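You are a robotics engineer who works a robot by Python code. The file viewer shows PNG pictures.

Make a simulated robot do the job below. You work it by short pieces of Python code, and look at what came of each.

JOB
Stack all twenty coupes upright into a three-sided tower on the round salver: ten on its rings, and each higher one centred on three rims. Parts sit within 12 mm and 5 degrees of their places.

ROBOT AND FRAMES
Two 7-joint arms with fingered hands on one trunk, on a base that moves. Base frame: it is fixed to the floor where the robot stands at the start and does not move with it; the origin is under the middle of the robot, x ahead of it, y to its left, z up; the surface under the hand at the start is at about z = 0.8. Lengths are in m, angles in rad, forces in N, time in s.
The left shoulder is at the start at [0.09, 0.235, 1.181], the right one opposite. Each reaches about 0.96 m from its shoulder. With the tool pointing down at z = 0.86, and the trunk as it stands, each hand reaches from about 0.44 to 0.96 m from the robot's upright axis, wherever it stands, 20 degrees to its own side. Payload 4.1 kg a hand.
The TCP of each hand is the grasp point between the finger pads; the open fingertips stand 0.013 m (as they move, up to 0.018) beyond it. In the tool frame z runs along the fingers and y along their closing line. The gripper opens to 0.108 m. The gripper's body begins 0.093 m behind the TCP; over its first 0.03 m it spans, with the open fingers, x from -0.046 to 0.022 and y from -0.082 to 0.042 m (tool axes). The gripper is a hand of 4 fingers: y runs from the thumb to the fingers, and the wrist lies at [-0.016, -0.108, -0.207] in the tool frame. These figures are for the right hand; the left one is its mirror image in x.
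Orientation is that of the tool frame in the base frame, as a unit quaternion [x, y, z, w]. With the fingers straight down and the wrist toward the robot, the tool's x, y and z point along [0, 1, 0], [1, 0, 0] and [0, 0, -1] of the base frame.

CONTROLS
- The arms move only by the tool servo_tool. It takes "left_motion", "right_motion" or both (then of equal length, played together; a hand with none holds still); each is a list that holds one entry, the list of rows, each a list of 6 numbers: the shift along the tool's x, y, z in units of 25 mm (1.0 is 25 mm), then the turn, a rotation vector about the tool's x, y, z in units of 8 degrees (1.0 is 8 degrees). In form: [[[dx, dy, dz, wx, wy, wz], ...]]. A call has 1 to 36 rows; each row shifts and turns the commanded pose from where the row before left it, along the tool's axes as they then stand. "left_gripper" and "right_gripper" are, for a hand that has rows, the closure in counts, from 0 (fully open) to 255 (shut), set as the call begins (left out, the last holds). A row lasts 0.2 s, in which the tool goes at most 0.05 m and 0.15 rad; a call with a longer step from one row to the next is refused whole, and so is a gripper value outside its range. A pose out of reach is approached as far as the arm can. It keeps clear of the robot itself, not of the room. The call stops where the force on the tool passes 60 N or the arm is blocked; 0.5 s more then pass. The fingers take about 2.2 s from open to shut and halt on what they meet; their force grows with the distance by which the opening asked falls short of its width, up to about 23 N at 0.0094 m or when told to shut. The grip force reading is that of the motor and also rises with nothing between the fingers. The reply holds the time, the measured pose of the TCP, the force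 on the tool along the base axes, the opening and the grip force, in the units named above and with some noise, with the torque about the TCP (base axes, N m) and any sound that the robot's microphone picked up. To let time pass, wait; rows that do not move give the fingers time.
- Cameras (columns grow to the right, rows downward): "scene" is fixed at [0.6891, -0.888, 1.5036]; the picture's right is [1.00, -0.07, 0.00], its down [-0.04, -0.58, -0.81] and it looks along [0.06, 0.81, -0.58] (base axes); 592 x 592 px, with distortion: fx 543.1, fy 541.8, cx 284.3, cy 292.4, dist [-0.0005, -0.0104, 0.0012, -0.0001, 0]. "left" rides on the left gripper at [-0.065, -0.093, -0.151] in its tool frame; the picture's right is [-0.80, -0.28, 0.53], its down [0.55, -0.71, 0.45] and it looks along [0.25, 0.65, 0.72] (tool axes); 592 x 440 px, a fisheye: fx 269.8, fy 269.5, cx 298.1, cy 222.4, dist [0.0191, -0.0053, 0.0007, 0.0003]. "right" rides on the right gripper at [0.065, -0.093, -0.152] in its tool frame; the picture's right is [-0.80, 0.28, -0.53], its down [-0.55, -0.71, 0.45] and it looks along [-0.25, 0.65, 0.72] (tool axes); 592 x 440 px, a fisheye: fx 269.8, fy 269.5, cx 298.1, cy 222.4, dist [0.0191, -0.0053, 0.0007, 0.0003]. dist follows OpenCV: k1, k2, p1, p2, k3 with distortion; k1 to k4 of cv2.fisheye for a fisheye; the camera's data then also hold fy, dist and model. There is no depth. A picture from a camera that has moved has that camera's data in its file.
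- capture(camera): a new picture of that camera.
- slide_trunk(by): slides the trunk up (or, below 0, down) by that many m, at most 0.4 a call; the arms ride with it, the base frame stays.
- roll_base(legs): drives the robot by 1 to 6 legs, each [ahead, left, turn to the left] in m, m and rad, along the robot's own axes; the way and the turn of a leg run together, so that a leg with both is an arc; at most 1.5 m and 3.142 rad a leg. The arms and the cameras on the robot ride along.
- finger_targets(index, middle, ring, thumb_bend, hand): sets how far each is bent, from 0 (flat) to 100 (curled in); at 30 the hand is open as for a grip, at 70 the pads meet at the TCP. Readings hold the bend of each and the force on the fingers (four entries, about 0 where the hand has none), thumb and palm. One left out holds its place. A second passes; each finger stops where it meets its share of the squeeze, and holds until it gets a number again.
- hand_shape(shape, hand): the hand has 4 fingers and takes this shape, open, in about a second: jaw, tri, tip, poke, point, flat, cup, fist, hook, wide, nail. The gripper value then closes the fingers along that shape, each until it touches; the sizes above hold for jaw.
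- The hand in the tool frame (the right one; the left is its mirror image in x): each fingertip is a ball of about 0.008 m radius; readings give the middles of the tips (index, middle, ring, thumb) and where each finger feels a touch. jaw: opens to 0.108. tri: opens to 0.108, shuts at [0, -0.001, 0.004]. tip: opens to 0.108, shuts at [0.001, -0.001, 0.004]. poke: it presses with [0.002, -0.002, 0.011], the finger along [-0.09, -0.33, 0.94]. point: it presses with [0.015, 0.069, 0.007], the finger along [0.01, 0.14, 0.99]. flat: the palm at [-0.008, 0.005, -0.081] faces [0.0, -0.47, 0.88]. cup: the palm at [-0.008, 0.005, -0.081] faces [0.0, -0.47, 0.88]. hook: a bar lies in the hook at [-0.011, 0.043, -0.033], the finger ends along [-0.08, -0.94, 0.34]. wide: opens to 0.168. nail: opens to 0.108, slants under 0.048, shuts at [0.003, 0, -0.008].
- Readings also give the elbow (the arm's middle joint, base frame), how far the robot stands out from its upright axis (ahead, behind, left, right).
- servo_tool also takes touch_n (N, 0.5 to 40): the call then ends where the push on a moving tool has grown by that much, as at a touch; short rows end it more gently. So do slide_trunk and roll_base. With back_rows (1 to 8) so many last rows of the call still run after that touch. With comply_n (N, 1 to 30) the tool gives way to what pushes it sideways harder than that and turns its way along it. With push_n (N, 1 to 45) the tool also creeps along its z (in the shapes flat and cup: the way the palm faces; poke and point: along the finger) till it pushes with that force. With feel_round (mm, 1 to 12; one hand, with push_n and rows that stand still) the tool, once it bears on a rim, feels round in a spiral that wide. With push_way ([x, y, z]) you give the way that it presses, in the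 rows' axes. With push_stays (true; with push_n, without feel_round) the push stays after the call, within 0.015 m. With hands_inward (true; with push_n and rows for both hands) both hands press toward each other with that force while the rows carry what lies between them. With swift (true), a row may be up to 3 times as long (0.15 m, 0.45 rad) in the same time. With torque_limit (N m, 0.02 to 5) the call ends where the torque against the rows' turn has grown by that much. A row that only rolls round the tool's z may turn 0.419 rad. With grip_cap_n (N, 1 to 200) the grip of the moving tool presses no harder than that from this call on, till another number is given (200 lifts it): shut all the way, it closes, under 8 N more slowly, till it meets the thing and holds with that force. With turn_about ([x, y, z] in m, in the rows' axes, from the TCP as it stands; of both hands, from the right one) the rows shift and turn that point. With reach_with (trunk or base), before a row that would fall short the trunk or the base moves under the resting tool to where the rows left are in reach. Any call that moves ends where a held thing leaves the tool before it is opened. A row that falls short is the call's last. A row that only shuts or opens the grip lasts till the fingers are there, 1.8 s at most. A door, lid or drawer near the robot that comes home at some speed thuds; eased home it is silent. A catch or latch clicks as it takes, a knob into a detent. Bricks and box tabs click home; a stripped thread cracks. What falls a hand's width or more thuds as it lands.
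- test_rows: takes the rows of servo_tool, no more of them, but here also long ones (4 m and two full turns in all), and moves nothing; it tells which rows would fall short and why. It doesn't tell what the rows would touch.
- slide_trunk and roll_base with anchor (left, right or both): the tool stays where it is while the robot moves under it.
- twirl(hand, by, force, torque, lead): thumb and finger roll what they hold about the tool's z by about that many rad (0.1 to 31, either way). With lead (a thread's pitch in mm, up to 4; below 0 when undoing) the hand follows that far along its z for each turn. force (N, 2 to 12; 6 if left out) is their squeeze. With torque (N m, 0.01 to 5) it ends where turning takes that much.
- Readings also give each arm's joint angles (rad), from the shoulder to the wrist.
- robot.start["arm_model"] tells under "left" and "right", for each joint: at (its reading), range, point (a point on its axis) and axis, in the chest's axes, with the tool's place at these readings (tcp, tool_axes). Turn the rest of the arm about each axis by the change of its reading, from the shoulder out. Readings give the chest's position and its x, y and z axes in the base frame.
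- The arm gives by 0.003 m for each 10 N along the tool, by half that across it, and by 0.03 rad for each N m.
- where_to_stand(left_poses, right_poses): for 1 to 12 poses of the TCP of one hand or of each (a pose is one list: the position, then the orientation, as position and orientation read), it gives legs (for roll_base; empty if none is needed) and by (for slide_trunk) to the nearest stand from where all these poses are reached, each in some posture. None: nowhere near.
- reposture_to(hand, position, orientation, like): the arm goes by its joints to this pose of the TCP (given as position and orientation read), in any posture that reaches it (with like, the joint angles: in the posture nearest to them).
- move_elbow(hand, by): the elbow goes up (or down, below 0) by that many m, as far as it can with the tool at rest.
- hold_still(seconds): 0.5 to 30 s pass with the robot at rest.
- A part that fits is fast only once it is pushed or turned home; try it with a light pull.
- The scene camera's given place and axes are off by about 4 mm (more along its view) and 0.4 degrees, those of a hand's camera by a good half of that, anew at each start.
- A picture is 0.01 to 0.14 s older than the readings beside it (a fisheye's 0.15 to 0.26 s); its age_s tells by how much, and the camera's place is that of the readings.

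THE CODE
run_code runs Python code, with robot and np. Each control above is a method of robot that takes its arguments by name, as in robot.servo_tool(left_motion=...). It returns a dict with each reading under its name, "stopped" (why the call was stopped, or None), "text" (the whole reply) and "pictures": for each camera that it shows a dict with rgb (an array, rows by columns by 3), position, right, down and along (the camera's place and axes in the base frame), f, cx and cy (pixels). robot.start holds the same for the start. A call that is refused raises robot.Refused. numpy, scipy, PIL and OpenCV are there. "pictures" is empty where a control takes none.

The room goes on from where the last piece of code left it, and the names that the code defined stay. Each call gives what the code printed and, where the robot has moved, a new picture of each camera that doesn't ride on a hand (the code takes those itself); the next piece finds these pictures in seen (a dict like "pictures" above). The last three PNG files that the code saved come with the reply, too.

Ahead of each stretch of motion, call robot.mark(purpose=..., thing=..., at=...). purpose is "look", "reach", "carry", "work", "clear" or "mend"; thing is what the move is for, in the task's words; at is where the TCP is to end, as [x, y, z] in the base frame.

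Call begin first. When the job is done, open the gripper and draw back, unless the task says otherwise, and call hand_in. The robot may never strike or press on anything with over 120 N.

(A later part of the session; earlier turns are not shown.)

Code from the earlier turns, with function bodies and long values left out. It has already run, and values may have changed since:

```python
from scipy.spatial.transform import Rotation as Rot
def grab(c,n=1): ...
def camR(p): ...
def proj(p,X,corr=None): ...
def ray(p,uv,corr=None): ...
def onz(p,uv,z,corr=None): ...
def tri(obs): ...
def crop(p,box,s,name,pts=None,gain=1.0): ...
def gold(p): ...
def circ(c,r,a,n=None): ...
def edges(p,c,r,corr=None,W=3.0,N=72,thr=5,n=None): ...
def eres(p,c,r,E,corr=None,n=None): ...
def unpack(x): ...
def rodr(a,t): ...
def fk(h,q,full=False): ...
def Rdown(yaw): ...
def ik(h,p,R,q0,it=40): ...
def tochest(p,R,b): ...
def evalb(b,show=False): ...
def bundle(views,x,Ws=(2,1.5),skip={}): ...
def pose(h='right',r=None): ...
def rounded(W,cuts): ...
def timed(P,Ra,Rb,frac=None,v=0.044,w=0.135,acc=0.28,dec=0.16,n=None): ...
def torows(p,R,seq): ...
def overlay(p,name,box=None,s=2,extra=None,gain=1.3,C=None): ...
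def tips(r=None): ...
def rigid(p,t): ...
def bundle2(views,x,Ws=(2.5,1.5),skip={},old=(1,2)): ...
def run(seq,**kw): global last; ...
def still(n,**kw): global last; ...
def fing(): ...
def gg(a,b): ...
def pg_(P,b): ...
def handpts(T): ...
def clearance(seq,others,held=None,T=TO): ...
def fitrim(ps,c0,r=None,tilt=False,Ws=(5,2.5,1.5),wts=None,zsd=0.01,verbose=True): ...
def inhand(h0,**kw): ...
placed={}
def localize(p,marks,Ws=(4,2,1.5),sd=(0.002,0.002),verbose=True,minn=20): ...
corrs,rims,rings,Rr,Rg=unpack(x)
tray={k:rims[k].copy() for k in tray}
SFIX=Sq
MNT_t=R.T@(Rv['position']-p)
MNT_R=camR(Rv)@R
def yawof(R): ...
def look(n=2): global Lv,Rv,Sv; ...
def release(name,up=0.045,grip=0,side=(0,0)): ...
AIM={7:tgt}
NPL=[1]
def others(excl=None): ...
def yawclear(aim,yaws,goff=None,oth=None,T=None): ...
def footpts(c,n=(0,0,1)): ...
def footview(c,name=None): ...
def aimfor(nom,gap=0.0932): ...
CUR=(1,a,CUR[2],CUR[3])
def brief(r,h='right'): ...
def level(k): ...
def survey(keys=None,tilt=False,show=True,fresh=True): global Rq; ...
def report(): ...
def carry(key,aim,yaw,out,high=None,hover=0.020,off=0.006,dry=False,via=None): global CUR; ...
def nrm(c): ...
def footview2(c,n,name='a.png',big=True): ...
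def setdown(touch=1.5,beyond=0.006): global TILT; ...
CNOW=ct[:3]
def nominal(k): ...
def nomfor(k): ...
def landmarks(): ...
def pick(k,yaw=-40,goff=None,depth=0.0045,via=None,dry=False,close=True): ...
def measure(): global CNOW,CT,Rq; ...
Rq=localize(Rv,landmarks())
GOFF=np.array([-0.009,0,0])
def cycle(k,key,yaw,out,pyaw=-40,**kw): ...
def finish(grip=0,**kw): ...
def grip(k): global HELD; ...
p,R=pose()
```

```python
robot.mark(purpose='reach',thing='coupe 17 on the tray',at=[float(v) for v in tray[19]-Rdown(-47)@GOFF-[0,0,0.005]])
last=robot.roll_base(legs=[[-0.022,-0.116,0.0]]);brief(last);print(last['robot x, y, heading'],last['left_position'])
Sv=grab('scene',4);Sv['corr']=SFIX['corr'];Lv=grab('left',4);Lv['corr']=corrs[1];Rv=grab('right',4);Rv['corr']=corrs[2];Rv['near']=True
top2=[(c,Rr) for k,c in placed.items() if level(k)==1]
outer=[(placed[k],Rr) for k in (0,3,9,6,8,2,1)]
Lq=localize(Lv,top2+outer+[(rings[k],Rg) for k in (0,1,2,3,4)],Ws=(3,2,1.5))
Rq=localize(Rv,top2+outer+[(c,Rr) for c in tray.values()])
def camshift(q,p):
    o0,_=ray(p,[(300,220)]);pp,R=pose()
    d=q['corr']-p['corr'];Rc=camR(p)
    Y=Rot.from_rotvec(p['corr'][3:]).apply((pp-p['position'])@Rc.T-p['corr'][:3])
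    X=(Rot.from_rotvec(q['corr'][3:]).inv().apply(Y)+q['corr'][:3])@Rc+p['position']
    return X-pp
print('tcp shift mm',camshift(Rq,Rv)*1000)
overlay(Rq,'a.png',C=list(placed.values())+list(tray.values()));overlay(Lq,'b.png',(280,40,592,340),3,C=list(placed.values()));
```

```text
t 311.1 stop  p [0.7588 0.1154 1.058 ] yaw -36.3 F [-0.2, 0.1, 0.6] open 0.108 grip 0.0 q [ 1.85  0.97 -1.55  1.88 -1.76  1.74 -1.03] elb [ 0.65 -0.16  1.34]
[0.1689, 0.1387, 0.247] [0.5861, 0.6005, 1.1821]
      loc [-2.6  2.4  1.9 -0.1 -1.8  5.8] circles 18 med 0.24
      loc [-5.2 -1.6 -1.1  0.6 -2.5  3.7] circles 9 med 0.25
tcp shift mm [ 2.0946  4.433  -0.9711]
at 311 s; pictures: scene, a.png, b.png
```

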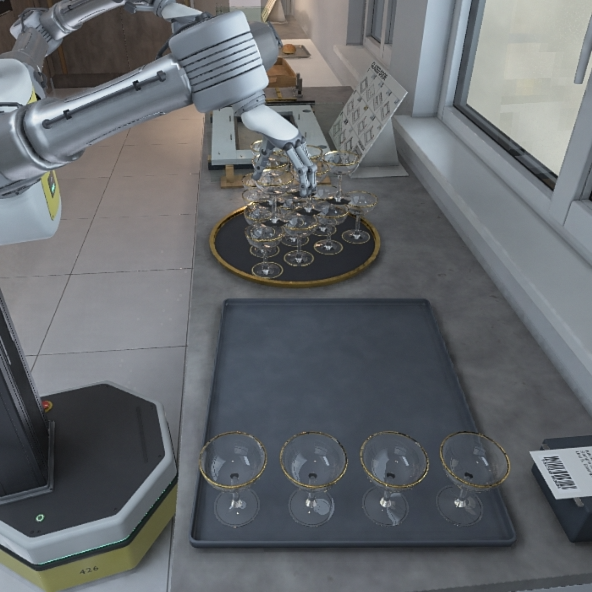

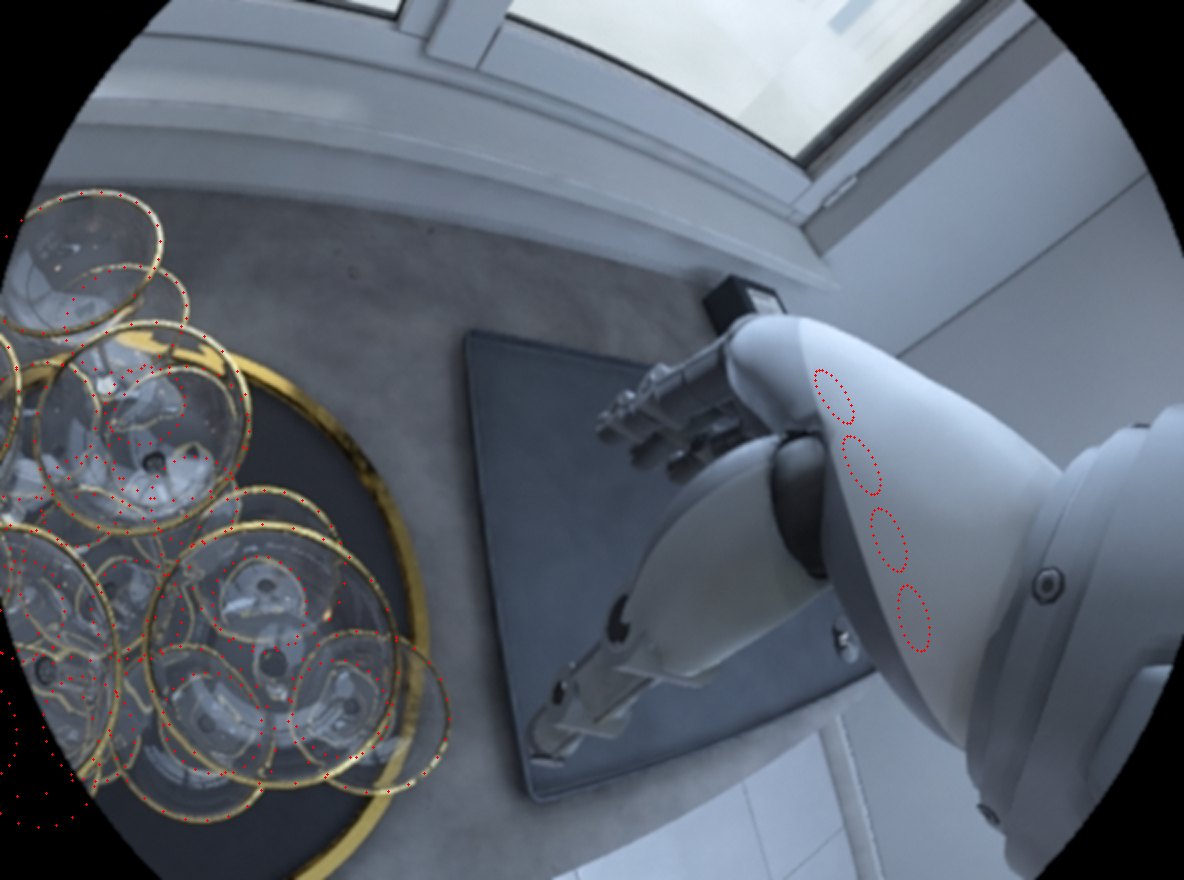

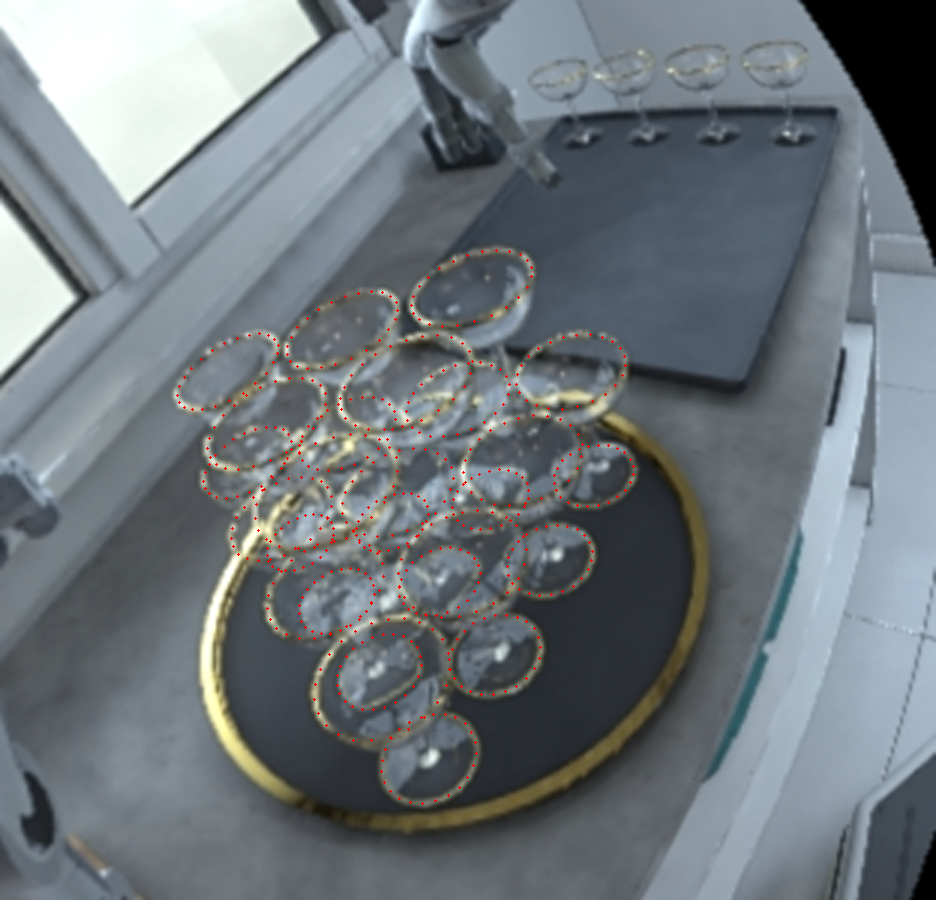

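```python
LFIX=Lq
Rn=Rdown(-47);pg=tray[19]-Rn@GOFF-[0,0,0.005]
p,R=pose()
seq=timed(rounded([p,[pg[0],pg[1],1.01],pg+[0,0,0.04]],[(0.12,0.055)]),R,Rn,dec=0.13)
print(clearance(seq,others())[1].min())
t=robot.test_rows(right_motion=[torows(p,R,seq)])['text'];assert t.startswith('every row'),t
run(seq,right_gripper=0)
look(4);p,R=pose();pc=Rv['position']-(camR(Rv).T@MNT_R)@MNT_t;print('cam-vs-read',(pc-p)*1000)
for k in (19,18):
    c=fitrim([Rv],tray[k],zsd=0.0005);print(k,'seen-map',np.round((c[:3]-tray[k])*1000,1))
    c=fitrim([Sv],tray[k],zsd=0.0005);print(k,'scene-map',np.round((c[:3]-tray[k])*1000,1))
overlay(Rv,'a.png',(150,150,450,440),3,C=list(tray.values()),extra=tips());
```

```text
26
t 316.0 stop  p [ 0.9787 -0.4412  0.9479] yaw -46.9 F [1.2, -0.4, -0.1] open 0.108 grip 0.0 q [ 1.3   1.46 -1.62  0.83 -1.64  0.9  -2.28] elb [ 0.57 -0.35  1.24]
    err mm [2.6 2.7 0.4] rows 20
cam-vs-read [-2.8502  0.8056 -0.4331]
      fit [ 0.9669 -0.448   0.9141] tilt [-0.  0.] n [42] med 0.1
19 seen-map [-2.6  2.   1.5]
      fit [ 0.9697 -0.4499  0.9125] tilt [-0.  0.] n [71] med 0.18
19 scene-map [0.2 0.2 0. ]
      fit [ 0.8615 -0.441   0.9137] tilt [0. 0.] n [47] med 0.08
18 seen-map [-2.   1.8  1.2]
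      fit [ 0.8638 -0.4425  0.9125] tilt [0. 0.] n [71] med 0.12
18 scene-map [0.2 0.2 0. ]
at 316 s; pictures: scene, a.png
```

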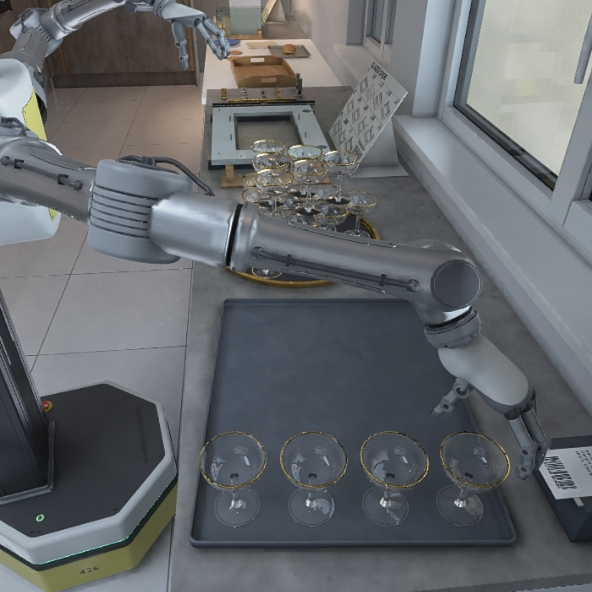

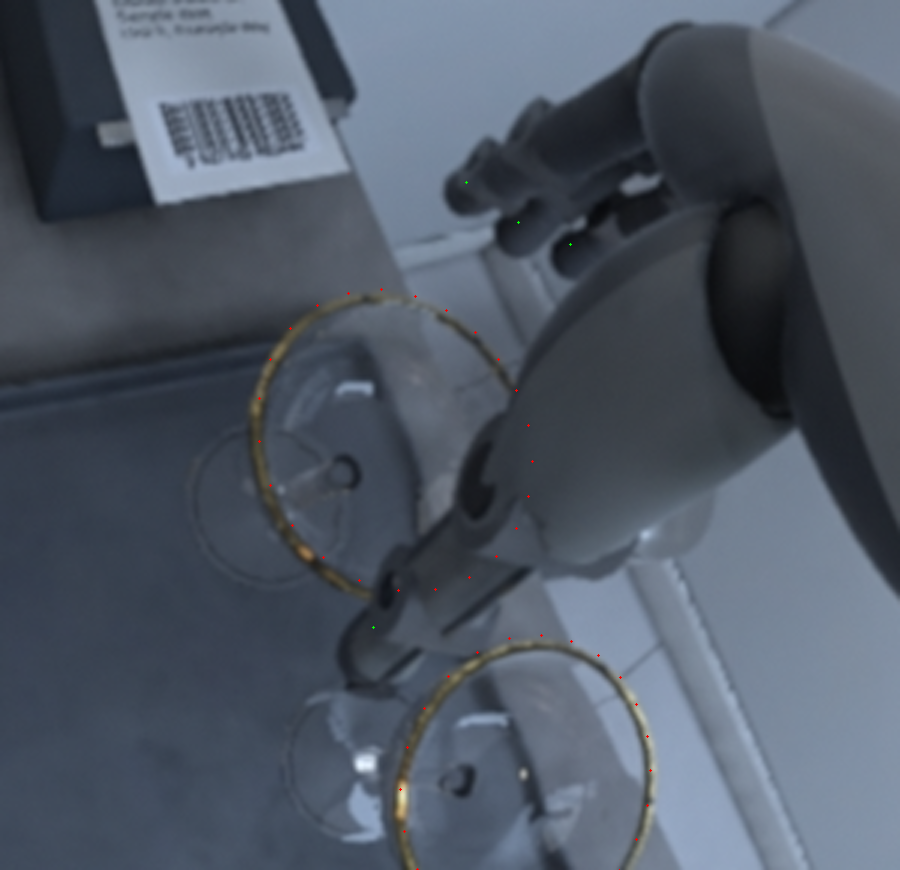

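```python
for k in tray: tray[k]=tray[k]+[-0.0022,0.0018,0.0008]
pg=tray[19]-Rn@GOFF-[0,0,0.005];d=pg-pc;print(d)
run(timed(rounded([p,p+d*[1,1,0.45],p+d],[(0.01,0.01)]),R,Rn,v=0.02))
grip(19)
def landmarks():
    top=max(level(k) for k in placed)
    return [(c,Rr) for k,c in placed.items() if level(k)>=max(1,top-1) or k in (0,3,9)]
carry((2,'E'),nomfor((2,'E')),-12,-90,off=0.002,hover=0.023,high=(0.05,0.02),via=[np.array([0.83,0.03,1.17])])
```

```text
[-0.0019 -0.0017 -0.0392]
t 317.7 stop  p [ 0.976  -0.4448  0.91  ] yaw -47.1 F [-0.2, 0.5, 0.5] open 0.108 grip 0.1 q [ 1.28  1.43 -1.72  0.82 -1.6   0.83 -2.24] elb [ 0.57 -0.35  1.22]
    err mm [-0.8 -1.9  1.3] rows 7
    rim in tool before closing mm [-8.7 -3.4 -3.3]
t 320.4 stop  p [ 0.9759 -0.4446  0.9104] yaw -47.1 F [0.6, 0.2, 0.9] open 0.0789 grip 7.6 q [ 1.28  1.43 -1.72  0.82 -1.6   0.83 -2.25] elb [ 0.57 -0.35  1.22]
    forces [4.1, 2.9, 1.5, 0.0, 8.5, 0.0] bend [51.0, 48.0, 50.0, 31.0]
carry (2, 'E') (0.05, 0.02) rows 30 glass 17 17 fingers 30
t 327.7 stop  p [0.7753 0.3753 1.1481] yaw -11.9 F [-0.5, 0.6, -2.1] open 0.0783 grip 7.7 q [ 2.04  0.45 -1.47  1.21 -1.7   1.62 -1.55] elb [0.63 0.05 1.37]
    err mm [-0.2  0.1 -0.6] rows 30
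      loc [-1.8  0.7  2.3  0.4 -1.7  2.9] circles 8 med 0.17
      fit [0.7697 0.3675 1.1498] tilt [0. 0.] n [4] med 0.0
      fit [0.7612 0.3696 1.1486] tilt [-0.8  0. ] n [28, 49, 50] med 0.22
    cam-vs-read [-0.7  0.2 -1.2] seen-expected [-8.5  2.1 -1.2] seen-aim [-9.4  0.4 20. ]
at 328 s; pictures: scene, a.png
```

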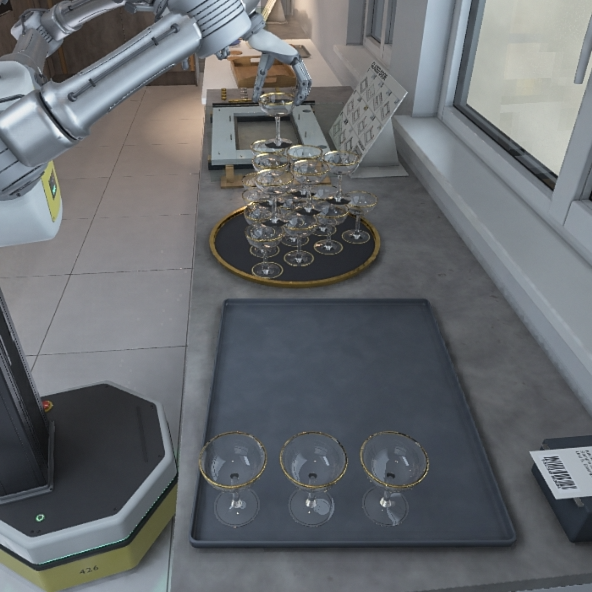

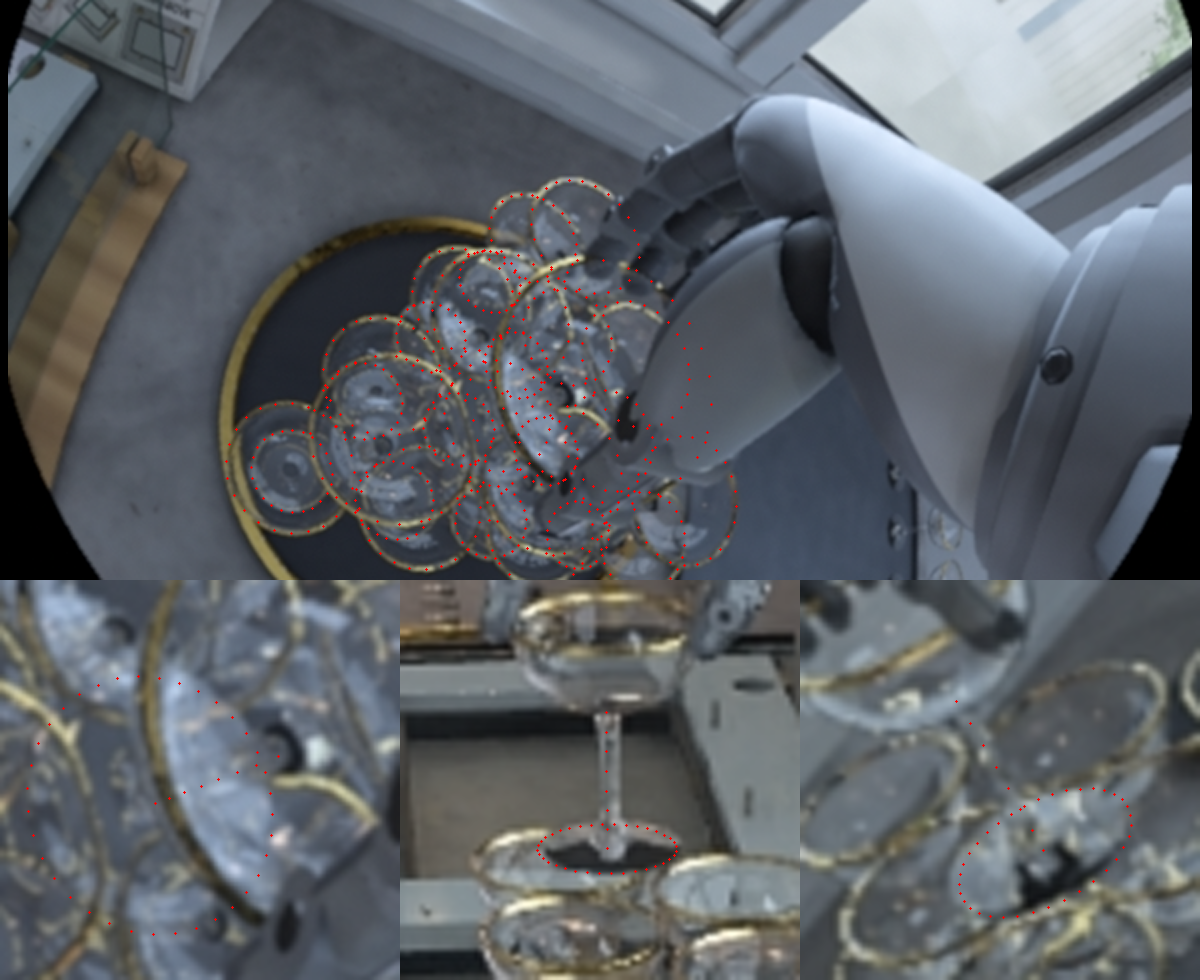

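```python
fing()
for k in tray:
    c=fitrim([Sv],rims[k],zsd=0.0005,verbose=False);print(k,'scene-map',np.round((c[:3]-rims[k])*1000,1))
p,R=pose();pc=Rv['position']-(camR(Rv).T@MNT_R)@MNT_t
CT=fitrim([Rq,Lv,Sv],CNOW,tilt=True,zsd=0.002,Ws=(2,1.5));CNOW=CT[:3].copy()
HELD=R.T@(CNOW-pc);print(HELD)
TILT=np.array([-0.8,0.0])
ok,c=setdown(beyond=0.007);print(ok,c,c-CUR[1]);fing()
look(3);Rq=localize(Rv,landmarks());CT=fitrim([Rq,Lv,Sv],c,tilt=True,zsd=0.002,Ws=(4,2,1.5));print(CT[:3]-CUR[1])
footview2(CT[:3],[0,0,1],'a.png');
```

```text
right_bend [52.0, 48.0, 50.0, 32.0]
    right_finger forces [3.8, 2.3, 1.5, 0.0, 7.0, 0.0]
    right_fingertips [[0.0088, 0.0324, 0.004], [-0.0097, 0.0377, 0.0049], [-0.0285, 0.0349, 0.0], [-0.0069, -0.06, 0.002]]
    right_touch [[0.0067, 0.0279, 0.0024], [-0.0098, 0.0314, 0.0039], [-0.0244, 0.03, -0.0007], [-0.0068, -0.0531, -0.0012]]
16 scene-map [ 0.   0.4 -0. ]
17 scene-map [0.2 0.2 0. ]
18 scene-map [0.3 0.2 0. ]
      fit [0.7612 0.3696 1.1486] tilt [-0.8 -0. ] n [29, 49, 50] med 0.21
[-0.0085 -0.0119 -0.0017]
t 330.1 stop stopped in row 9 (right hand): the force on the tool changed p [0.7823 0.3753 1.1273] yaw -11.9 F [-0.5, 0.7, -1.1] open 0.0778 grip 8.1 q [ 2.01  0.44 -1.48  1.21 -1.72  1.6  -1.55] elb [0.64 0.05 1.36]
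    err mm [-2.4  0.4  5.7] rows 11
    vs expected contact mm [-2.4  0.4 -0.7]
True [0.7682 0.3697 1.1279] [-0.0024  0.0004 -0.0007]
    right_bend [51.0, 48.0, 50.0, 32.0]
    right_finger forces [3.9, 2.9, 1.2, 0.0, 7.3, 0.0]
    right_fingertips [[0.0093, 0.0331, 0.005], [-0.0094, 0.0366, 0.004], [-0.0285, 0.0349, 0.0], [-0.0069, -0.06, 0.002]]
    right_touch [[0.0066, 0.0278, 0.0033], [-0.009, 0.0309, 0.0036], [-0.0235, 0.0297, -0.0008], [-0.0067, -0.0528, -0.0013]]
      loc [-3.  -0.3  3.2  2.5 -2.3  3. ] circles 8 med 0.19
      fit [0.769  0.3701 1.1293] tilt [-0.5  0.9] n [31, 51, 46] med 0.23
[-0.0016  0.0009  0.0007]
at 330 s; pictures: scene
```

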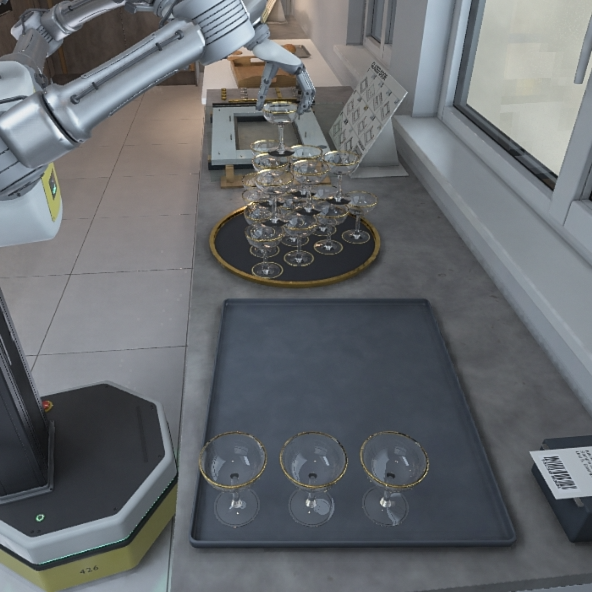

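```python
p,R=pose()
robot.mark(purpose='clear',thing='coupe 17 in the tower',at=[float(v) for v in p+[0,0,0.045]])
last=robot.finger_targets(index=38,middle=36,ring=38,thumb_bend=20,hand='right');brief(last);fing()
assert max(last['right_finger forces'])<0.5 and last['right_fingertips'][3][1]<-0.065
p,R=pose()
run(timed(rounded([p,p+[0,0,0.025],p+[0,0,0.045]],[(0.01,0.01)]),R,Rdown(yawof(R)),v=0.02,acc=0.25,dec=0.35))
def survey(keys=None,show=True,fresh=True):
    global Rq
    if fresh: look(3)
    Rq=localize(Rv,[(c,Rr) for k,c in list(placed.items())[:-1] if level(k)>=1 or k in (0,3,9)])
    ks=list(placed);top=level(ks[-1])
    for k in ks:
        if level(k)==top:
            c=fitrim([Rq,Lv,Sv],placed[k],zsd=0.001,Ws=(3.5,2,1.5),verbose=False)[:3]
            print('    ',k,c,'change',np.round((c-placed[k])*1000,1),'off aim',np.round((c-AIM[k])*1000,1));placed[k]=c
placed[(2,'E')]=CT[:3].copy();survey()
c=fitrim([Rq,Lv,Sv],placed[(2,'E')],tilt=True,zsd=0.002,Ws=(2,1.5))
footview2(c[:3],[0,0,1],'a.png');
```

```text
t 331.4 stop  p [0.7823 0.3752 1.1276] yaw -11.9 F [0.1, 0.3, 0.2] open 0.1032 grip 0.1 q [ 2.01  0.44 -1.48  1.21 -1.72  1.6  -1.55] elb [0.64 0.05 1.36]
    right_bend [38.0, 36.0, 38.0, 32.0]
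    right_finger forces [0.0, 0.1, 0.0, 0.1, 0.1, 0.0]
    right_fingertips [[0.0089, 0.0502, 0.0042], [-0.0097, 0.053, 0.0034], [-0.0288, 0.0507, -0.0001], [-0.0078, -0.0674, -0.0002]]
t 333.1 stop  p [0.7832 0.3736 1.1739] yaw -12.0 F [0.2, 0.4, 0.8] open 0.1043 grip 0.2 q [ 2.06  0.45 -1.46  1.16 -1.7   1.64 -1.61] elb [0.63 0.05 1.38]
    err mm [ 0.9 -1.6  1.3] rows 6
      loc [-1.7  0.9  3.1 -0.7 -2.8  2.9] circles 9 med 0.21
     (2, 'E') [0.7697 0.3683 1.1286] change [ 0.7 -1.8 -0.7] off aim [-0.9 -0.9  0. ]
      fit [0.7697 0.3683 1.1286] tilt [0.4 0.3] n [50, 67, 57] med 0.18
at 333 s; pictures: scene
```

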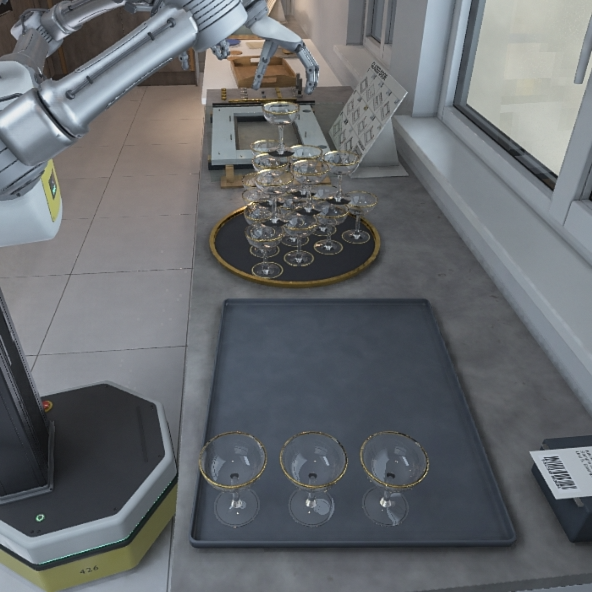

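```python
def seen_in_hand(k):
    look(2);p,R=pose();pc=Rv['position']-(camR(Rv).T@MNT_R)@MNT_t
    c=fitrim([Rv],tray[k],zsd=0.0007,Ws=(6,3,1.5));h=R.T@(c[:3]-pc);print('    seen in tool mm',np.round(h*1000,1));return h
def regrab_offset():
    global HELD
    T=np.array(last['right_fingertips']);y=(T[1,1]+T[3,1])/2-0.001
    look(2);p,R=pose();pc=Rv['position']-(camR(Rv).T@MNT_R)@MNT_t
    c=fitrim([Rv],pc+R@[HELD[0],y,HELD[2]],zsd=0.0005,Ws=(6,3,1.5));h=R.T@(c[:3]-pc)
    print('    held mm',np.round(HELD*1000,1),'by tips y',round(y*1000,1),'seen',np.round(h*1000,1));HELD=np.r_[h[:2],HELD[2]]
aim=aimfor(nomfor((2,'A')));print(yawclear(aim,[14,18,22]),yawclear(tray[18],[-45,-50,-55],oth=others(18)))
pick(18,-50,goff=[-0.009,0.001,0],depth=0.005,close=False)
h=seen_in_hand(18)
```

```text
aim [0.8543 0.3245 1.1285] shift mm [0. 0. 0.]
[(14, np.float64(8.7)), (18, np.float64(12.9)), (22, np.float64(17.1))] [(-45, np.float64(21.3)), (-50, np.float64(26.6)), (-55, np.float64(31.9))]
pick 18 rows 27 finger clearance 26 own 8 tower 33
t 339.6 stop  p [ 0.8675 -0.4322  0.9065] yaw -50.0 F [0.5, 0.3, 0.1] open 0.1042 grip 0.0 q [ 1.36  1.71 -1.79  1.35 -1.85  0.87 -1.86] elb [ 0.49 -0.4   1.27]
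    err mm [-0.1  2.2 -1.8] rows 27
      fit [ 0.8617 -0.4425  0.9134] tilt [-0.  0.] n [30] med 0.08
    seen in tool mm [-9.9  3.7 -7.8]
at 340 s; pictures: scene
```

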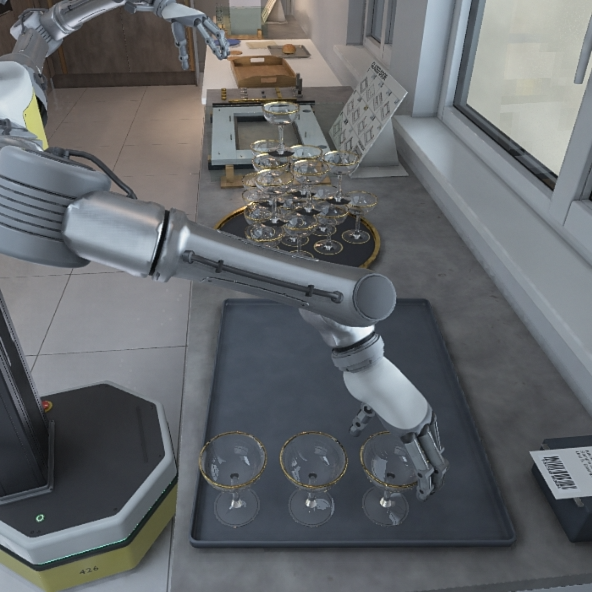

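```python
grip(18);regrab_offset()
carry((2,'A'),aim,20,-28.5,hover=0.023,high=(0.06,0.045),via=[np.array([0.89,0.03,1.17])]);fing()
```

```text
rim in tool before closing mm [-10.3   2.8  -6.9]
t 341.7 stop  p [ 0.8676 -0.4322  0.906 ] yaw -50.0 F [-1.0, -0.4, -1.0] open 0.0784 grip 8.6 q [ 1.36  1.71 -1.79  1.35 -1.85  0.87 -1.86] elb [ 0.49 -0.4   1.26]
    forces [4.2, 1.6, 1.3, 0.0, 7.2, 0.0] bend [44.0, 41.0, 42.0, 39.0]
      fit [ 0.8582 -0.4397  0.9125] tilt [-0.  0.] n [28] med 0.08
    held mm [-10.4   2.7  -7.4] by tips y -1.2 seen [-10.8  -0.9  -7.4]
carry (2, 'A') (0.06, 0.045) rows 29 glass 14 14 fingers 22
t 348.8 stop  p [0.8569 0.3315 1.1448] yaw 20.1 F [-0.1, 0.2, -1.5] open 0.0761 grip 7.9 q [ 1.9   0.67 -1.43  1.23 -1.68  1.25 -2.23] elb [ 0.66 -0.04  1.34]
    err mm [ 0.2 -0.5  0.6] rows 29
      loc [-4.6 -1.7  1.5  0.4  0.7  2.2] circles 9 med 0.23
      fit [0.8574 0.3237 1.1512] tilt [0. 0.] n [27] med 0.1
      fit [0.8582 0.3238 1.1495] tilt [ 1.1 -0.1] n [29, 38, 55] med 0.19
    cam-vs-read [ 0.1 -1.6 -0.9] seen-expected [-1.8  4.3 -1.8] seen-aim [ 3.9 -0.7 20.9]
    right_bend [45.0, 41.0, 42.0, 41.0]
    right_finger forces [3.9, 1.7, 1.5, 0.1, 6.9, 0.0]
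    right_fingertips [[0.0089, 0.0421, 0.0038], [-0.0092, 0.0473, 0.0039], [-0.0271, 0.0457, 0.0001], [-0.0049, -0.0472, 0.0027]]
    right_touch [[0.0077, 0.0381, -0.0007], [-0.0089, 0.0411, 0.0022], [-0.0245, 0.0412, -0.0018], [-0.0054, -0.0414, -0.0065]]
at 349 s; pictures: scene, a.png
```

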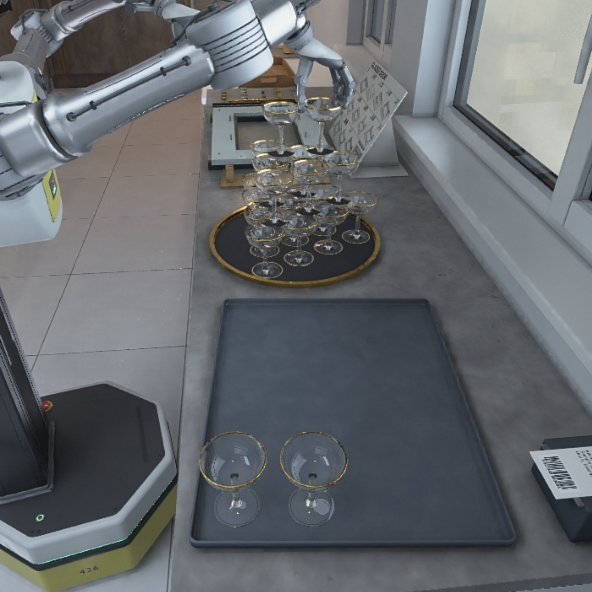

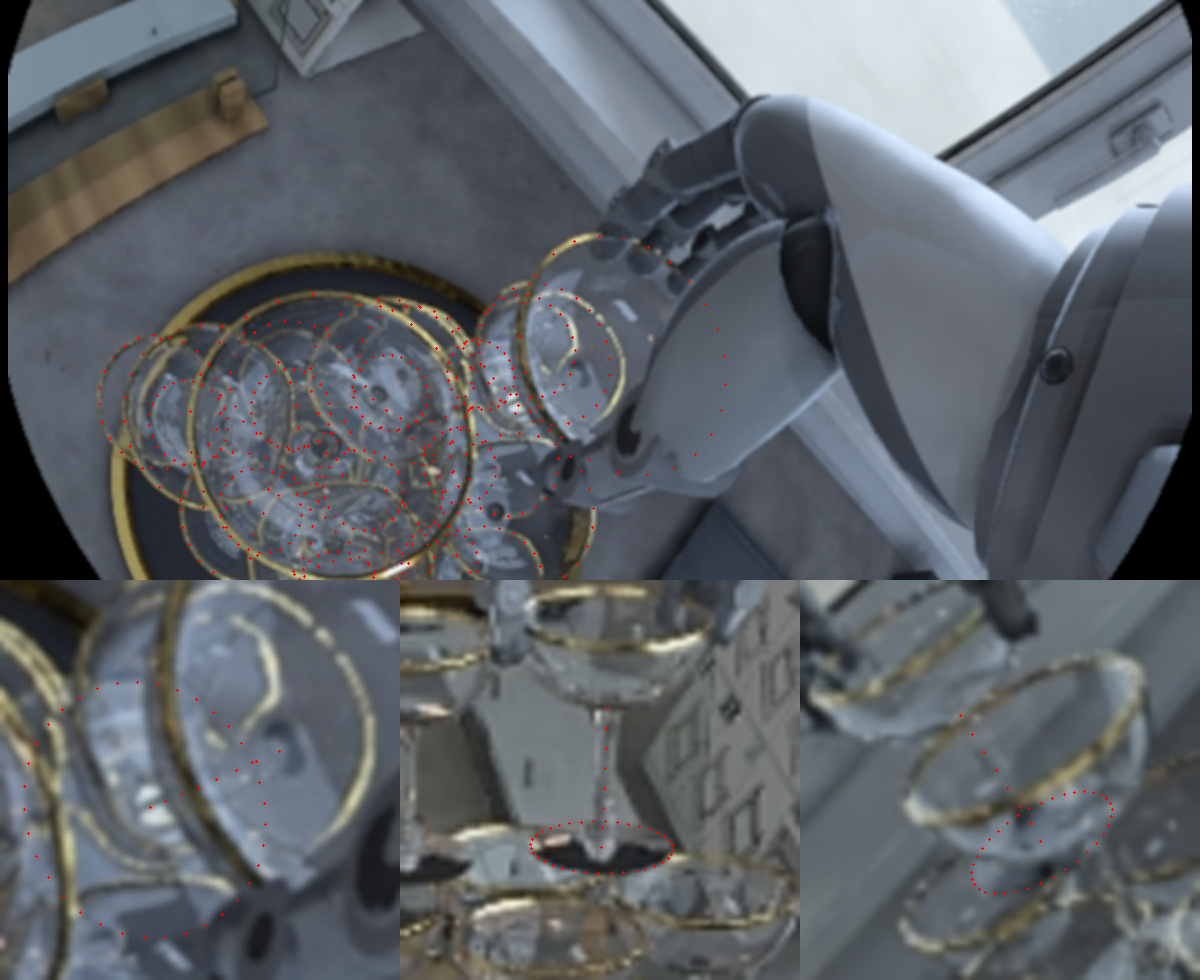

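```python
TILT=np.array([0.5,0.0])
if finish():
    aim=aimfor(nomfor((2,'F')));print(yawclear(aim,[-40,-36,-32]))
    pick(17,-48,goff=[-0.009,0.0,0],depth=0.0045,close=False)
    h=seen_in_hand(17);assert abs(h[1])<0.005
    grip(17);regrab_offset()
    carry((2,'F'),aim,-36,-118.5,hover=0.023,high=(0.06,0.05),via=[np.array([0.76,-0.02,1.17])]);fing()
```

```text
t 351.1 stop stopped in row 9 (right hand): the force on the tool changed p [0.8536 0.3318 1.124 ] yaw 20.1 F [0.1, 0.2, -0.1] open 0.0757 grip 8.0 q [ 1.88  0.67 -1.44  1.28 -1.72  1.22 -2.17] elb [ 0.67 -0.05  1.34]
    err mm [ 0.5 -0.4  6.6] rows 11
    vs expected contact mm [ 0.5 -0.4  0.2]
t 354.1 stop  p [0.8524 0.3313 1.1676] yaw 20.2 F [0.6, -0.4, -1.0] open 0.105 grip 0.1 q [ 1.92  0.67 -1.41  1.21 -1.66  1.28 -2.25] elb [ 0.66 -0.04  1.35]
    err mm [-1.2 -0.5 -1.4] rows 7
      loc [-4.6  0.7  2.9 -0.6 -0.5  2.4] circles 9 med 0.25
     (2, 'E') [0.7697 0.3683 1.1287] change [-0.  -0.   0.1] off aim [-0.9 -0.9  0.1]
     (2, 'A') [0.8545 0.3249 1.1286] change [-0.3  0.8  0.1] off aim [0.2 0.4 0.1]
      fit [0.8544 0.3249 1.1288] tilt [0.3 0.2] n [47, 64, 66] med 0.27
aim [0.7723 0.2748 1.1287] shift mm [0. 0. 0.]
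[(-40, np.float64(14.7)), (-36, np.float64(18.3)), (-32, np.float64(15.4))]
pick 17 rows 26 finger clearance 25 own 8 tower 29
t 360.3 stop  p [ 0.7579 -0.4276  0.9119] yaw -48.2 F [-1.6, 0.4, -0.1] open 0.105 grip 0.0 q [ 1.42  1.97 -1.85  1.73 -2.01  0.91 -1.74] elb [ 0.39 -0.43  1.29]
    err mm [-4.4 -0.1  3.1] rows 26
      fit [ 0.7563 -0.4339  0.9132] tilt [ 0. -0.] n [32] med 0.07
    seen in tool mm [-5.5  3.6 -1.5]
    rim in tool before closing mm [-5.7  2.9 -1.4]
t 362.4 stop  p [ 0.7579 -0.4275  0.9118] yaw -48.2 F [-0.5, -0.4, 0.3] open 0.0879 grip 8.0 q [ 1.42  1.97 -1.85  1.73 -2.01  0.91 -1.74] elb [ 0.39 -0.43  1.29]
    forces [1.1, 4.2, 0.1, 0.0, 5.4, 0.0] bend [34.0, 37.0, 38.0, 41.0]
      fit [ 0.7544 -0.4339  0.913 ] tilt [-0. -0.] n [28] med 0.06
    held mm [-5.7  3.  -1.5] by tips y 2.8 seen [-7.   2.3 -1.5]
carry (2, 'F') (0.06, 0.05) rows 27 glass 15 16 fingers 26
t 369.1 stop  p [0.7724 0.2771 1.1539] yaw -36.4 F [0.0, -0.1, -1.1] open 0.0843 grip 7.9 q [ 2.13  0.59 -1.66  1.35 -1.52  1.74 -1.19] elb [0.62 0.   1.41]
    err mm [0.8 0.5 3.6] rows 27
      loc [-1.5 -0.7  1.7  0.3 -2.5  2.2] circles 10 med 0.24
      fit [0.7704 0.2712 1.1536] tilt [ 0. -0.] n [30] med 0.17
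      fit [0.7705 0.2714 1.1531] tilt [ 1.2 -1.2] n [34, 48, 45] med 0.37
    cam-vs-read [-0.6  0.5 -1.7] seen-expected [ 0.9  0.9 -0.6] seen-aim [-1.8 -3.4 24.4]
    right_bend [35.0, 38.0, 39.0, 43.0]
    right_finger forces [0.1, 4.7, 0.8, 0.0, 5.5, 0.0]
    right_fingertips [[0.0089, 0.0525, 0.0062], [-0.0096, 0.0513, 0.0033], [-0.0271, 0.0496, 0.0001], [-0.0055, -0.0453, 0.0033]]
    right_touch [None, [-0.0101, 0.0461, 0.0025], [-0.0238, 0.0445, 0.0006], [-0.0048, -0.0389, 0.0005]]
at 369 s; pictures: scene, a.png
```

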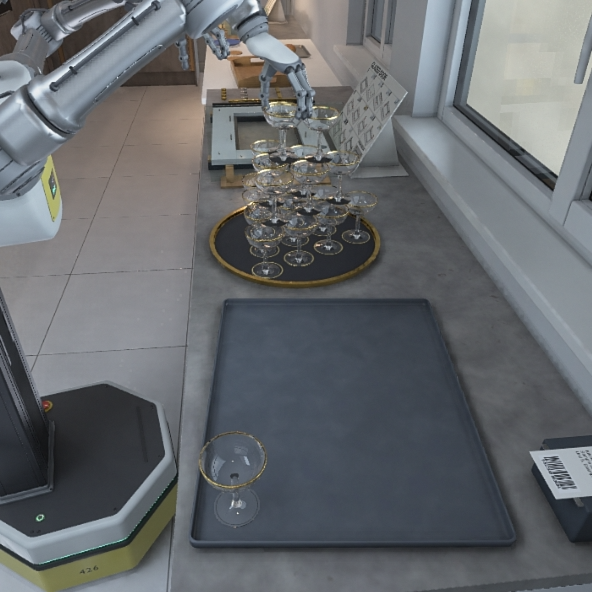

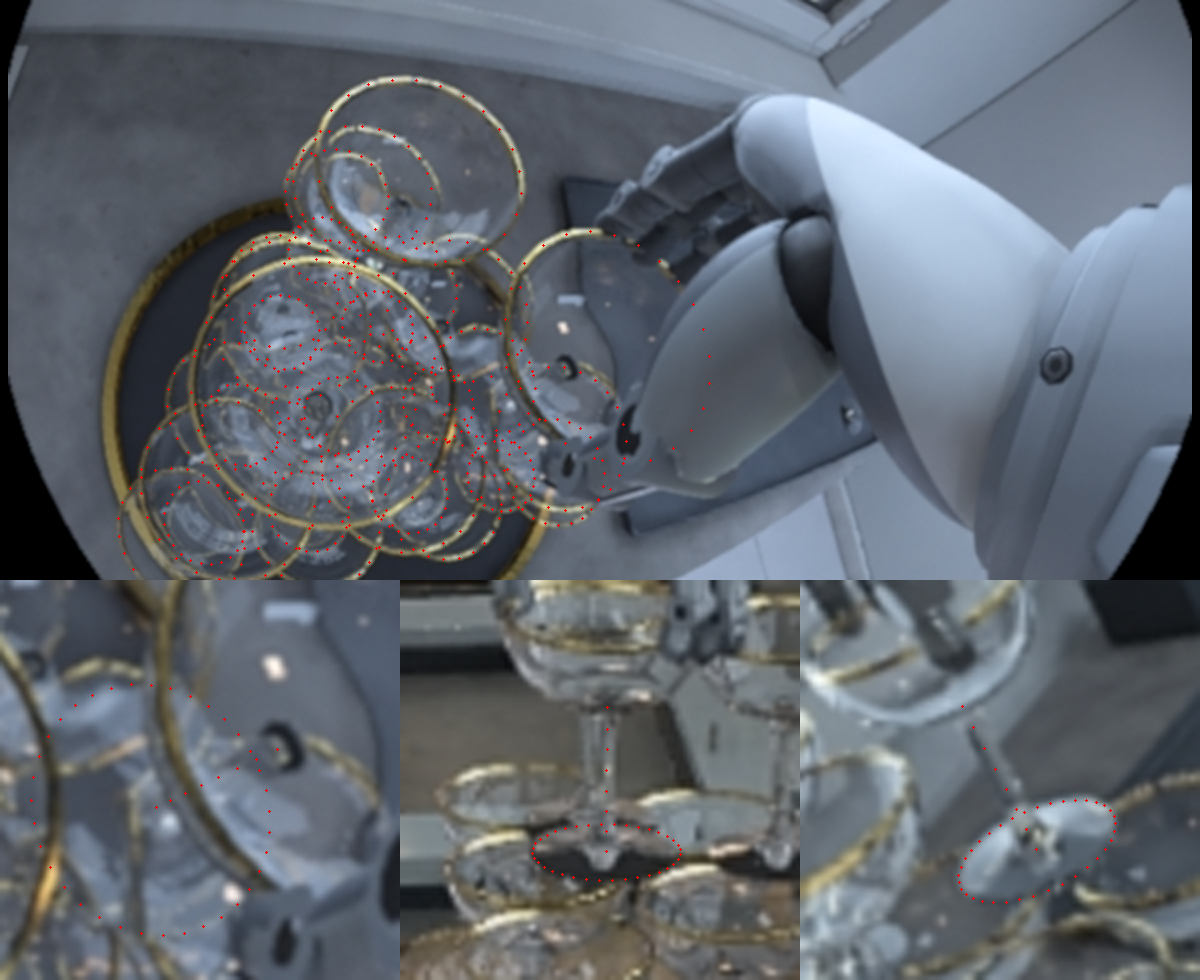

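```python
TILT=np.array([0.9,-0.3])
if finish():
    aim=nomfor((3,'T'));print(aim,aim[:2]-rings[5][:2])
    pick(16,-45,goff=[-0.009,0.0,0],depth=0.0055,close=False)
    h=seen_in_hand(16)
```

```text
t 371.2 stop stopped in row 7 (right hand): the force on the tool changed p [0.7757 0.2812 1.1296] yaw -35.9 F [-0.1, 0.7, -1.2] open 0.0831 grip 8.2 q [ 2.1   0.57 -1.68  1.38 -1.55  1.7  -1.16] elb [0.63 0.   1.4 ]
    err mm [1.5 0.7 6.5] rows 11
    vs expected contact mm [1.5 0.7 0.1]
t 374.0 stop  p [0.7748 0.2808 1.1745] yaw -35.7 F [0.7, 0.4, 0.2] open 0.1042 grip 0.0 q [ 2.15  0.59 -1.65  1.31 -1.52  1.76 -1.25] elb [0.62 0.   1.41]
    err mm [-0.9 -0.4 -0.1] rows 7
      loc [-2.   3.   3.2 -2.4 -0.3  0.2] circles 10 med 0.25
     (2, 'E') [0.7697 0.3684 1.1286] change [-0.   0.1 -0.1] off aim [-0.9 -0.8  0. ]
     (2, 'A') [0.8545 0.3247 1.1287] change [ 0.  -0.1  0. ] off aim [0.2 0.3 0.1]
     (2, 'F') [0.773  0.2744 1.1288] change [-0.8 -1.1  0.1] off aim [ 0.7 -0.4  0.1]
      fit [0.773  0.2744 1.1288] tilt [0.3 0. ] n [53, 64, 53] med 0.28
[0.799  0.3225 1.2359] [-0.0024  0.0006]
pick 16 rows 25 finger clearance 35 own 8 tower 35
t 380.0 stop  p [ 0.6566 -0.4183  0.9026] yaw -44.8 F [0.3, -0.3, -0.2] open 0.1042 grip 0.0 q [ 1.76  2.28 -2.15  2.   -2.16  0.96 -1.82] elb [ 0.28 -0.44  1.26]
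    err mm [ 0.4  1.8 -5.2] rows 25
      fit [ 0.6487 -0.4263  0.9133] tilt [-0. -0.] n [31] med 0.16
    seen in tool mm [-10.    2.  -11.6]
at 380 s; pictures: scene
```

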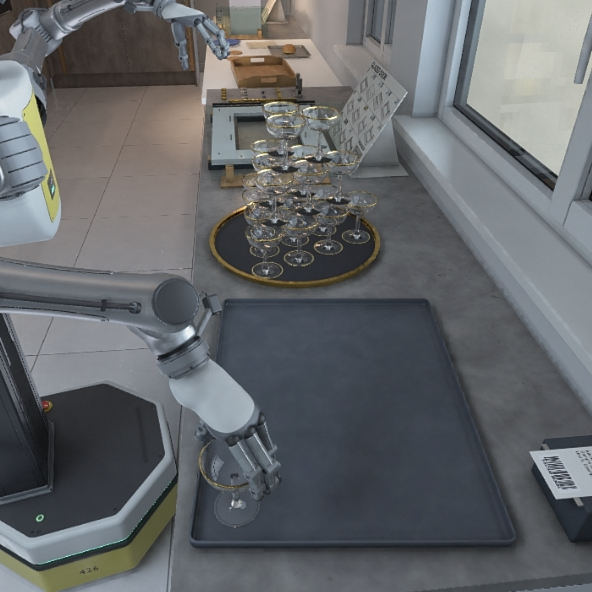

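```python
p,R=pose()
run([(p+[0,0,0.0045],R)]*3,right_gripper=255,grip_cap_n=8)
f=last['right_finger forces']
if not (f[4]>2 and sum(v>0.4 for v in f[:3])>=2): still(2)
fing();f=last['right_finger forces']
assert 0.070<last['right_opening']<0.092 and f[4]>2 and sum(v>0.4 for v in f[:3])>=2
p,R=pose();HELD=R.T@(tray[16]-p);del tray[16];NPL[0]+=1
regrab_offset()
carry((3,'T'),aim,-20,-90,off=0.002,hover=0.024,high=(0.05,0.02),via=[np.array([0.75,0.0,1.275])]);fing()
```

```text
t 381.1 stop  p [ 0.6572 -0.4178  0.9075] yaw -44.7 F [-0.3, 0.2, 0.7] open 0.0828 grip 0.1 q [ 1.76  2.29 -2.13  2.   -2.15  0.96 -1.83] elb [ 0.28 -0.44  1.26]
    err mm [0.6 0.5 0.4] rows 3
t 382.0 stop  p [ 0.6572 -0.4176  0.9075] yaw -44.7 F [0.2, -0.2, 0.2] open 0.0786 grip 7.9 q [ 1.76  2.29 -2.13  2.   -2.15  0.96 -1.83] elb [ 0.28 -0.44  1.26]
    right_bend [43.0, 39.0, 40.0, 41.0]
    right_finger forces [2.5, 0.8, 0.5, 0.0, 4.0, 0.0]
    right_fingertips [[0.0086, 0.0433, 0.0059], [-0.01, 0.0486, 0.0037], [-0.028, 0.0486, 0.0002], [-0.0053, -0.047, 0.0035]]
    right_touch [[0.0061, 0.0396, 0.0004], [-0.0085, 0.0434, 0.0026], [-0.0272, 0.0415, -0.0016], [-0.0047, -0.0409, -0.0041]]
      fit [ 0.6477 -0.4243  0.9129] tilt [-0. -0.] n [27] med 0.11
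    held mm [-11.4   1.   -5.9] by tips y -0.2 seen [-11.   -1.   -5.9]
carry (3, 'T') (0.05, 0.02) rows 29 glass 24 45 fingers 60
t 389.0 stop  p [0.8075 0.3276 1.2548] yaw -20.5 F [-0.3, 0.4, -0.8] open 0.0758 grip 8.2 q [ 2.19  0.52 -1.55  1.02 -1.58  1.72 -1.68] elb [0.6  0.03 1.42]
    err mm [ 3.7 -2.9  0.8] rows 29
      loc [-3.1  1.3  1.6 -0.6 -1.2  2.5] circles 11 med 0.2
      fit [0.801  0.3205 1.2588] tilt [0. 0.] n [26] med 0.06
      fit [0.8016 0.32   1.2573] tilt [-0.1 -0.3] n [28, 26, 40] med 0.19
    cam-vs-read [-0.6  0.5 -1.9] seen-expected [-0.5  1.9 -1.4] seen-aim [ 2.6 -2.5 21.4]
    right_bend [44.0, 40.0, 41.0, 42.0]
    right_finger forces [3.6, 2.0, 1.3, 0.0, 6.8, 0.1]
    right_fingertips [[0.0093, 0.0415, 0.0041], [-0.0092, 0.0477, 0.0039], [-0.0285, 0.0475, 0.0003], [-0.0048, -0.0461, 0.0024]]
    right_touch [[0.007, 0.038, 0.0013], [-0.0096, 0.0419, 0.0032], [-0.0253, 0.0421, -0.0009], [-0.0049, -0.0408, -0.0037]]
at 389 s; pictures: scene, a.png
```

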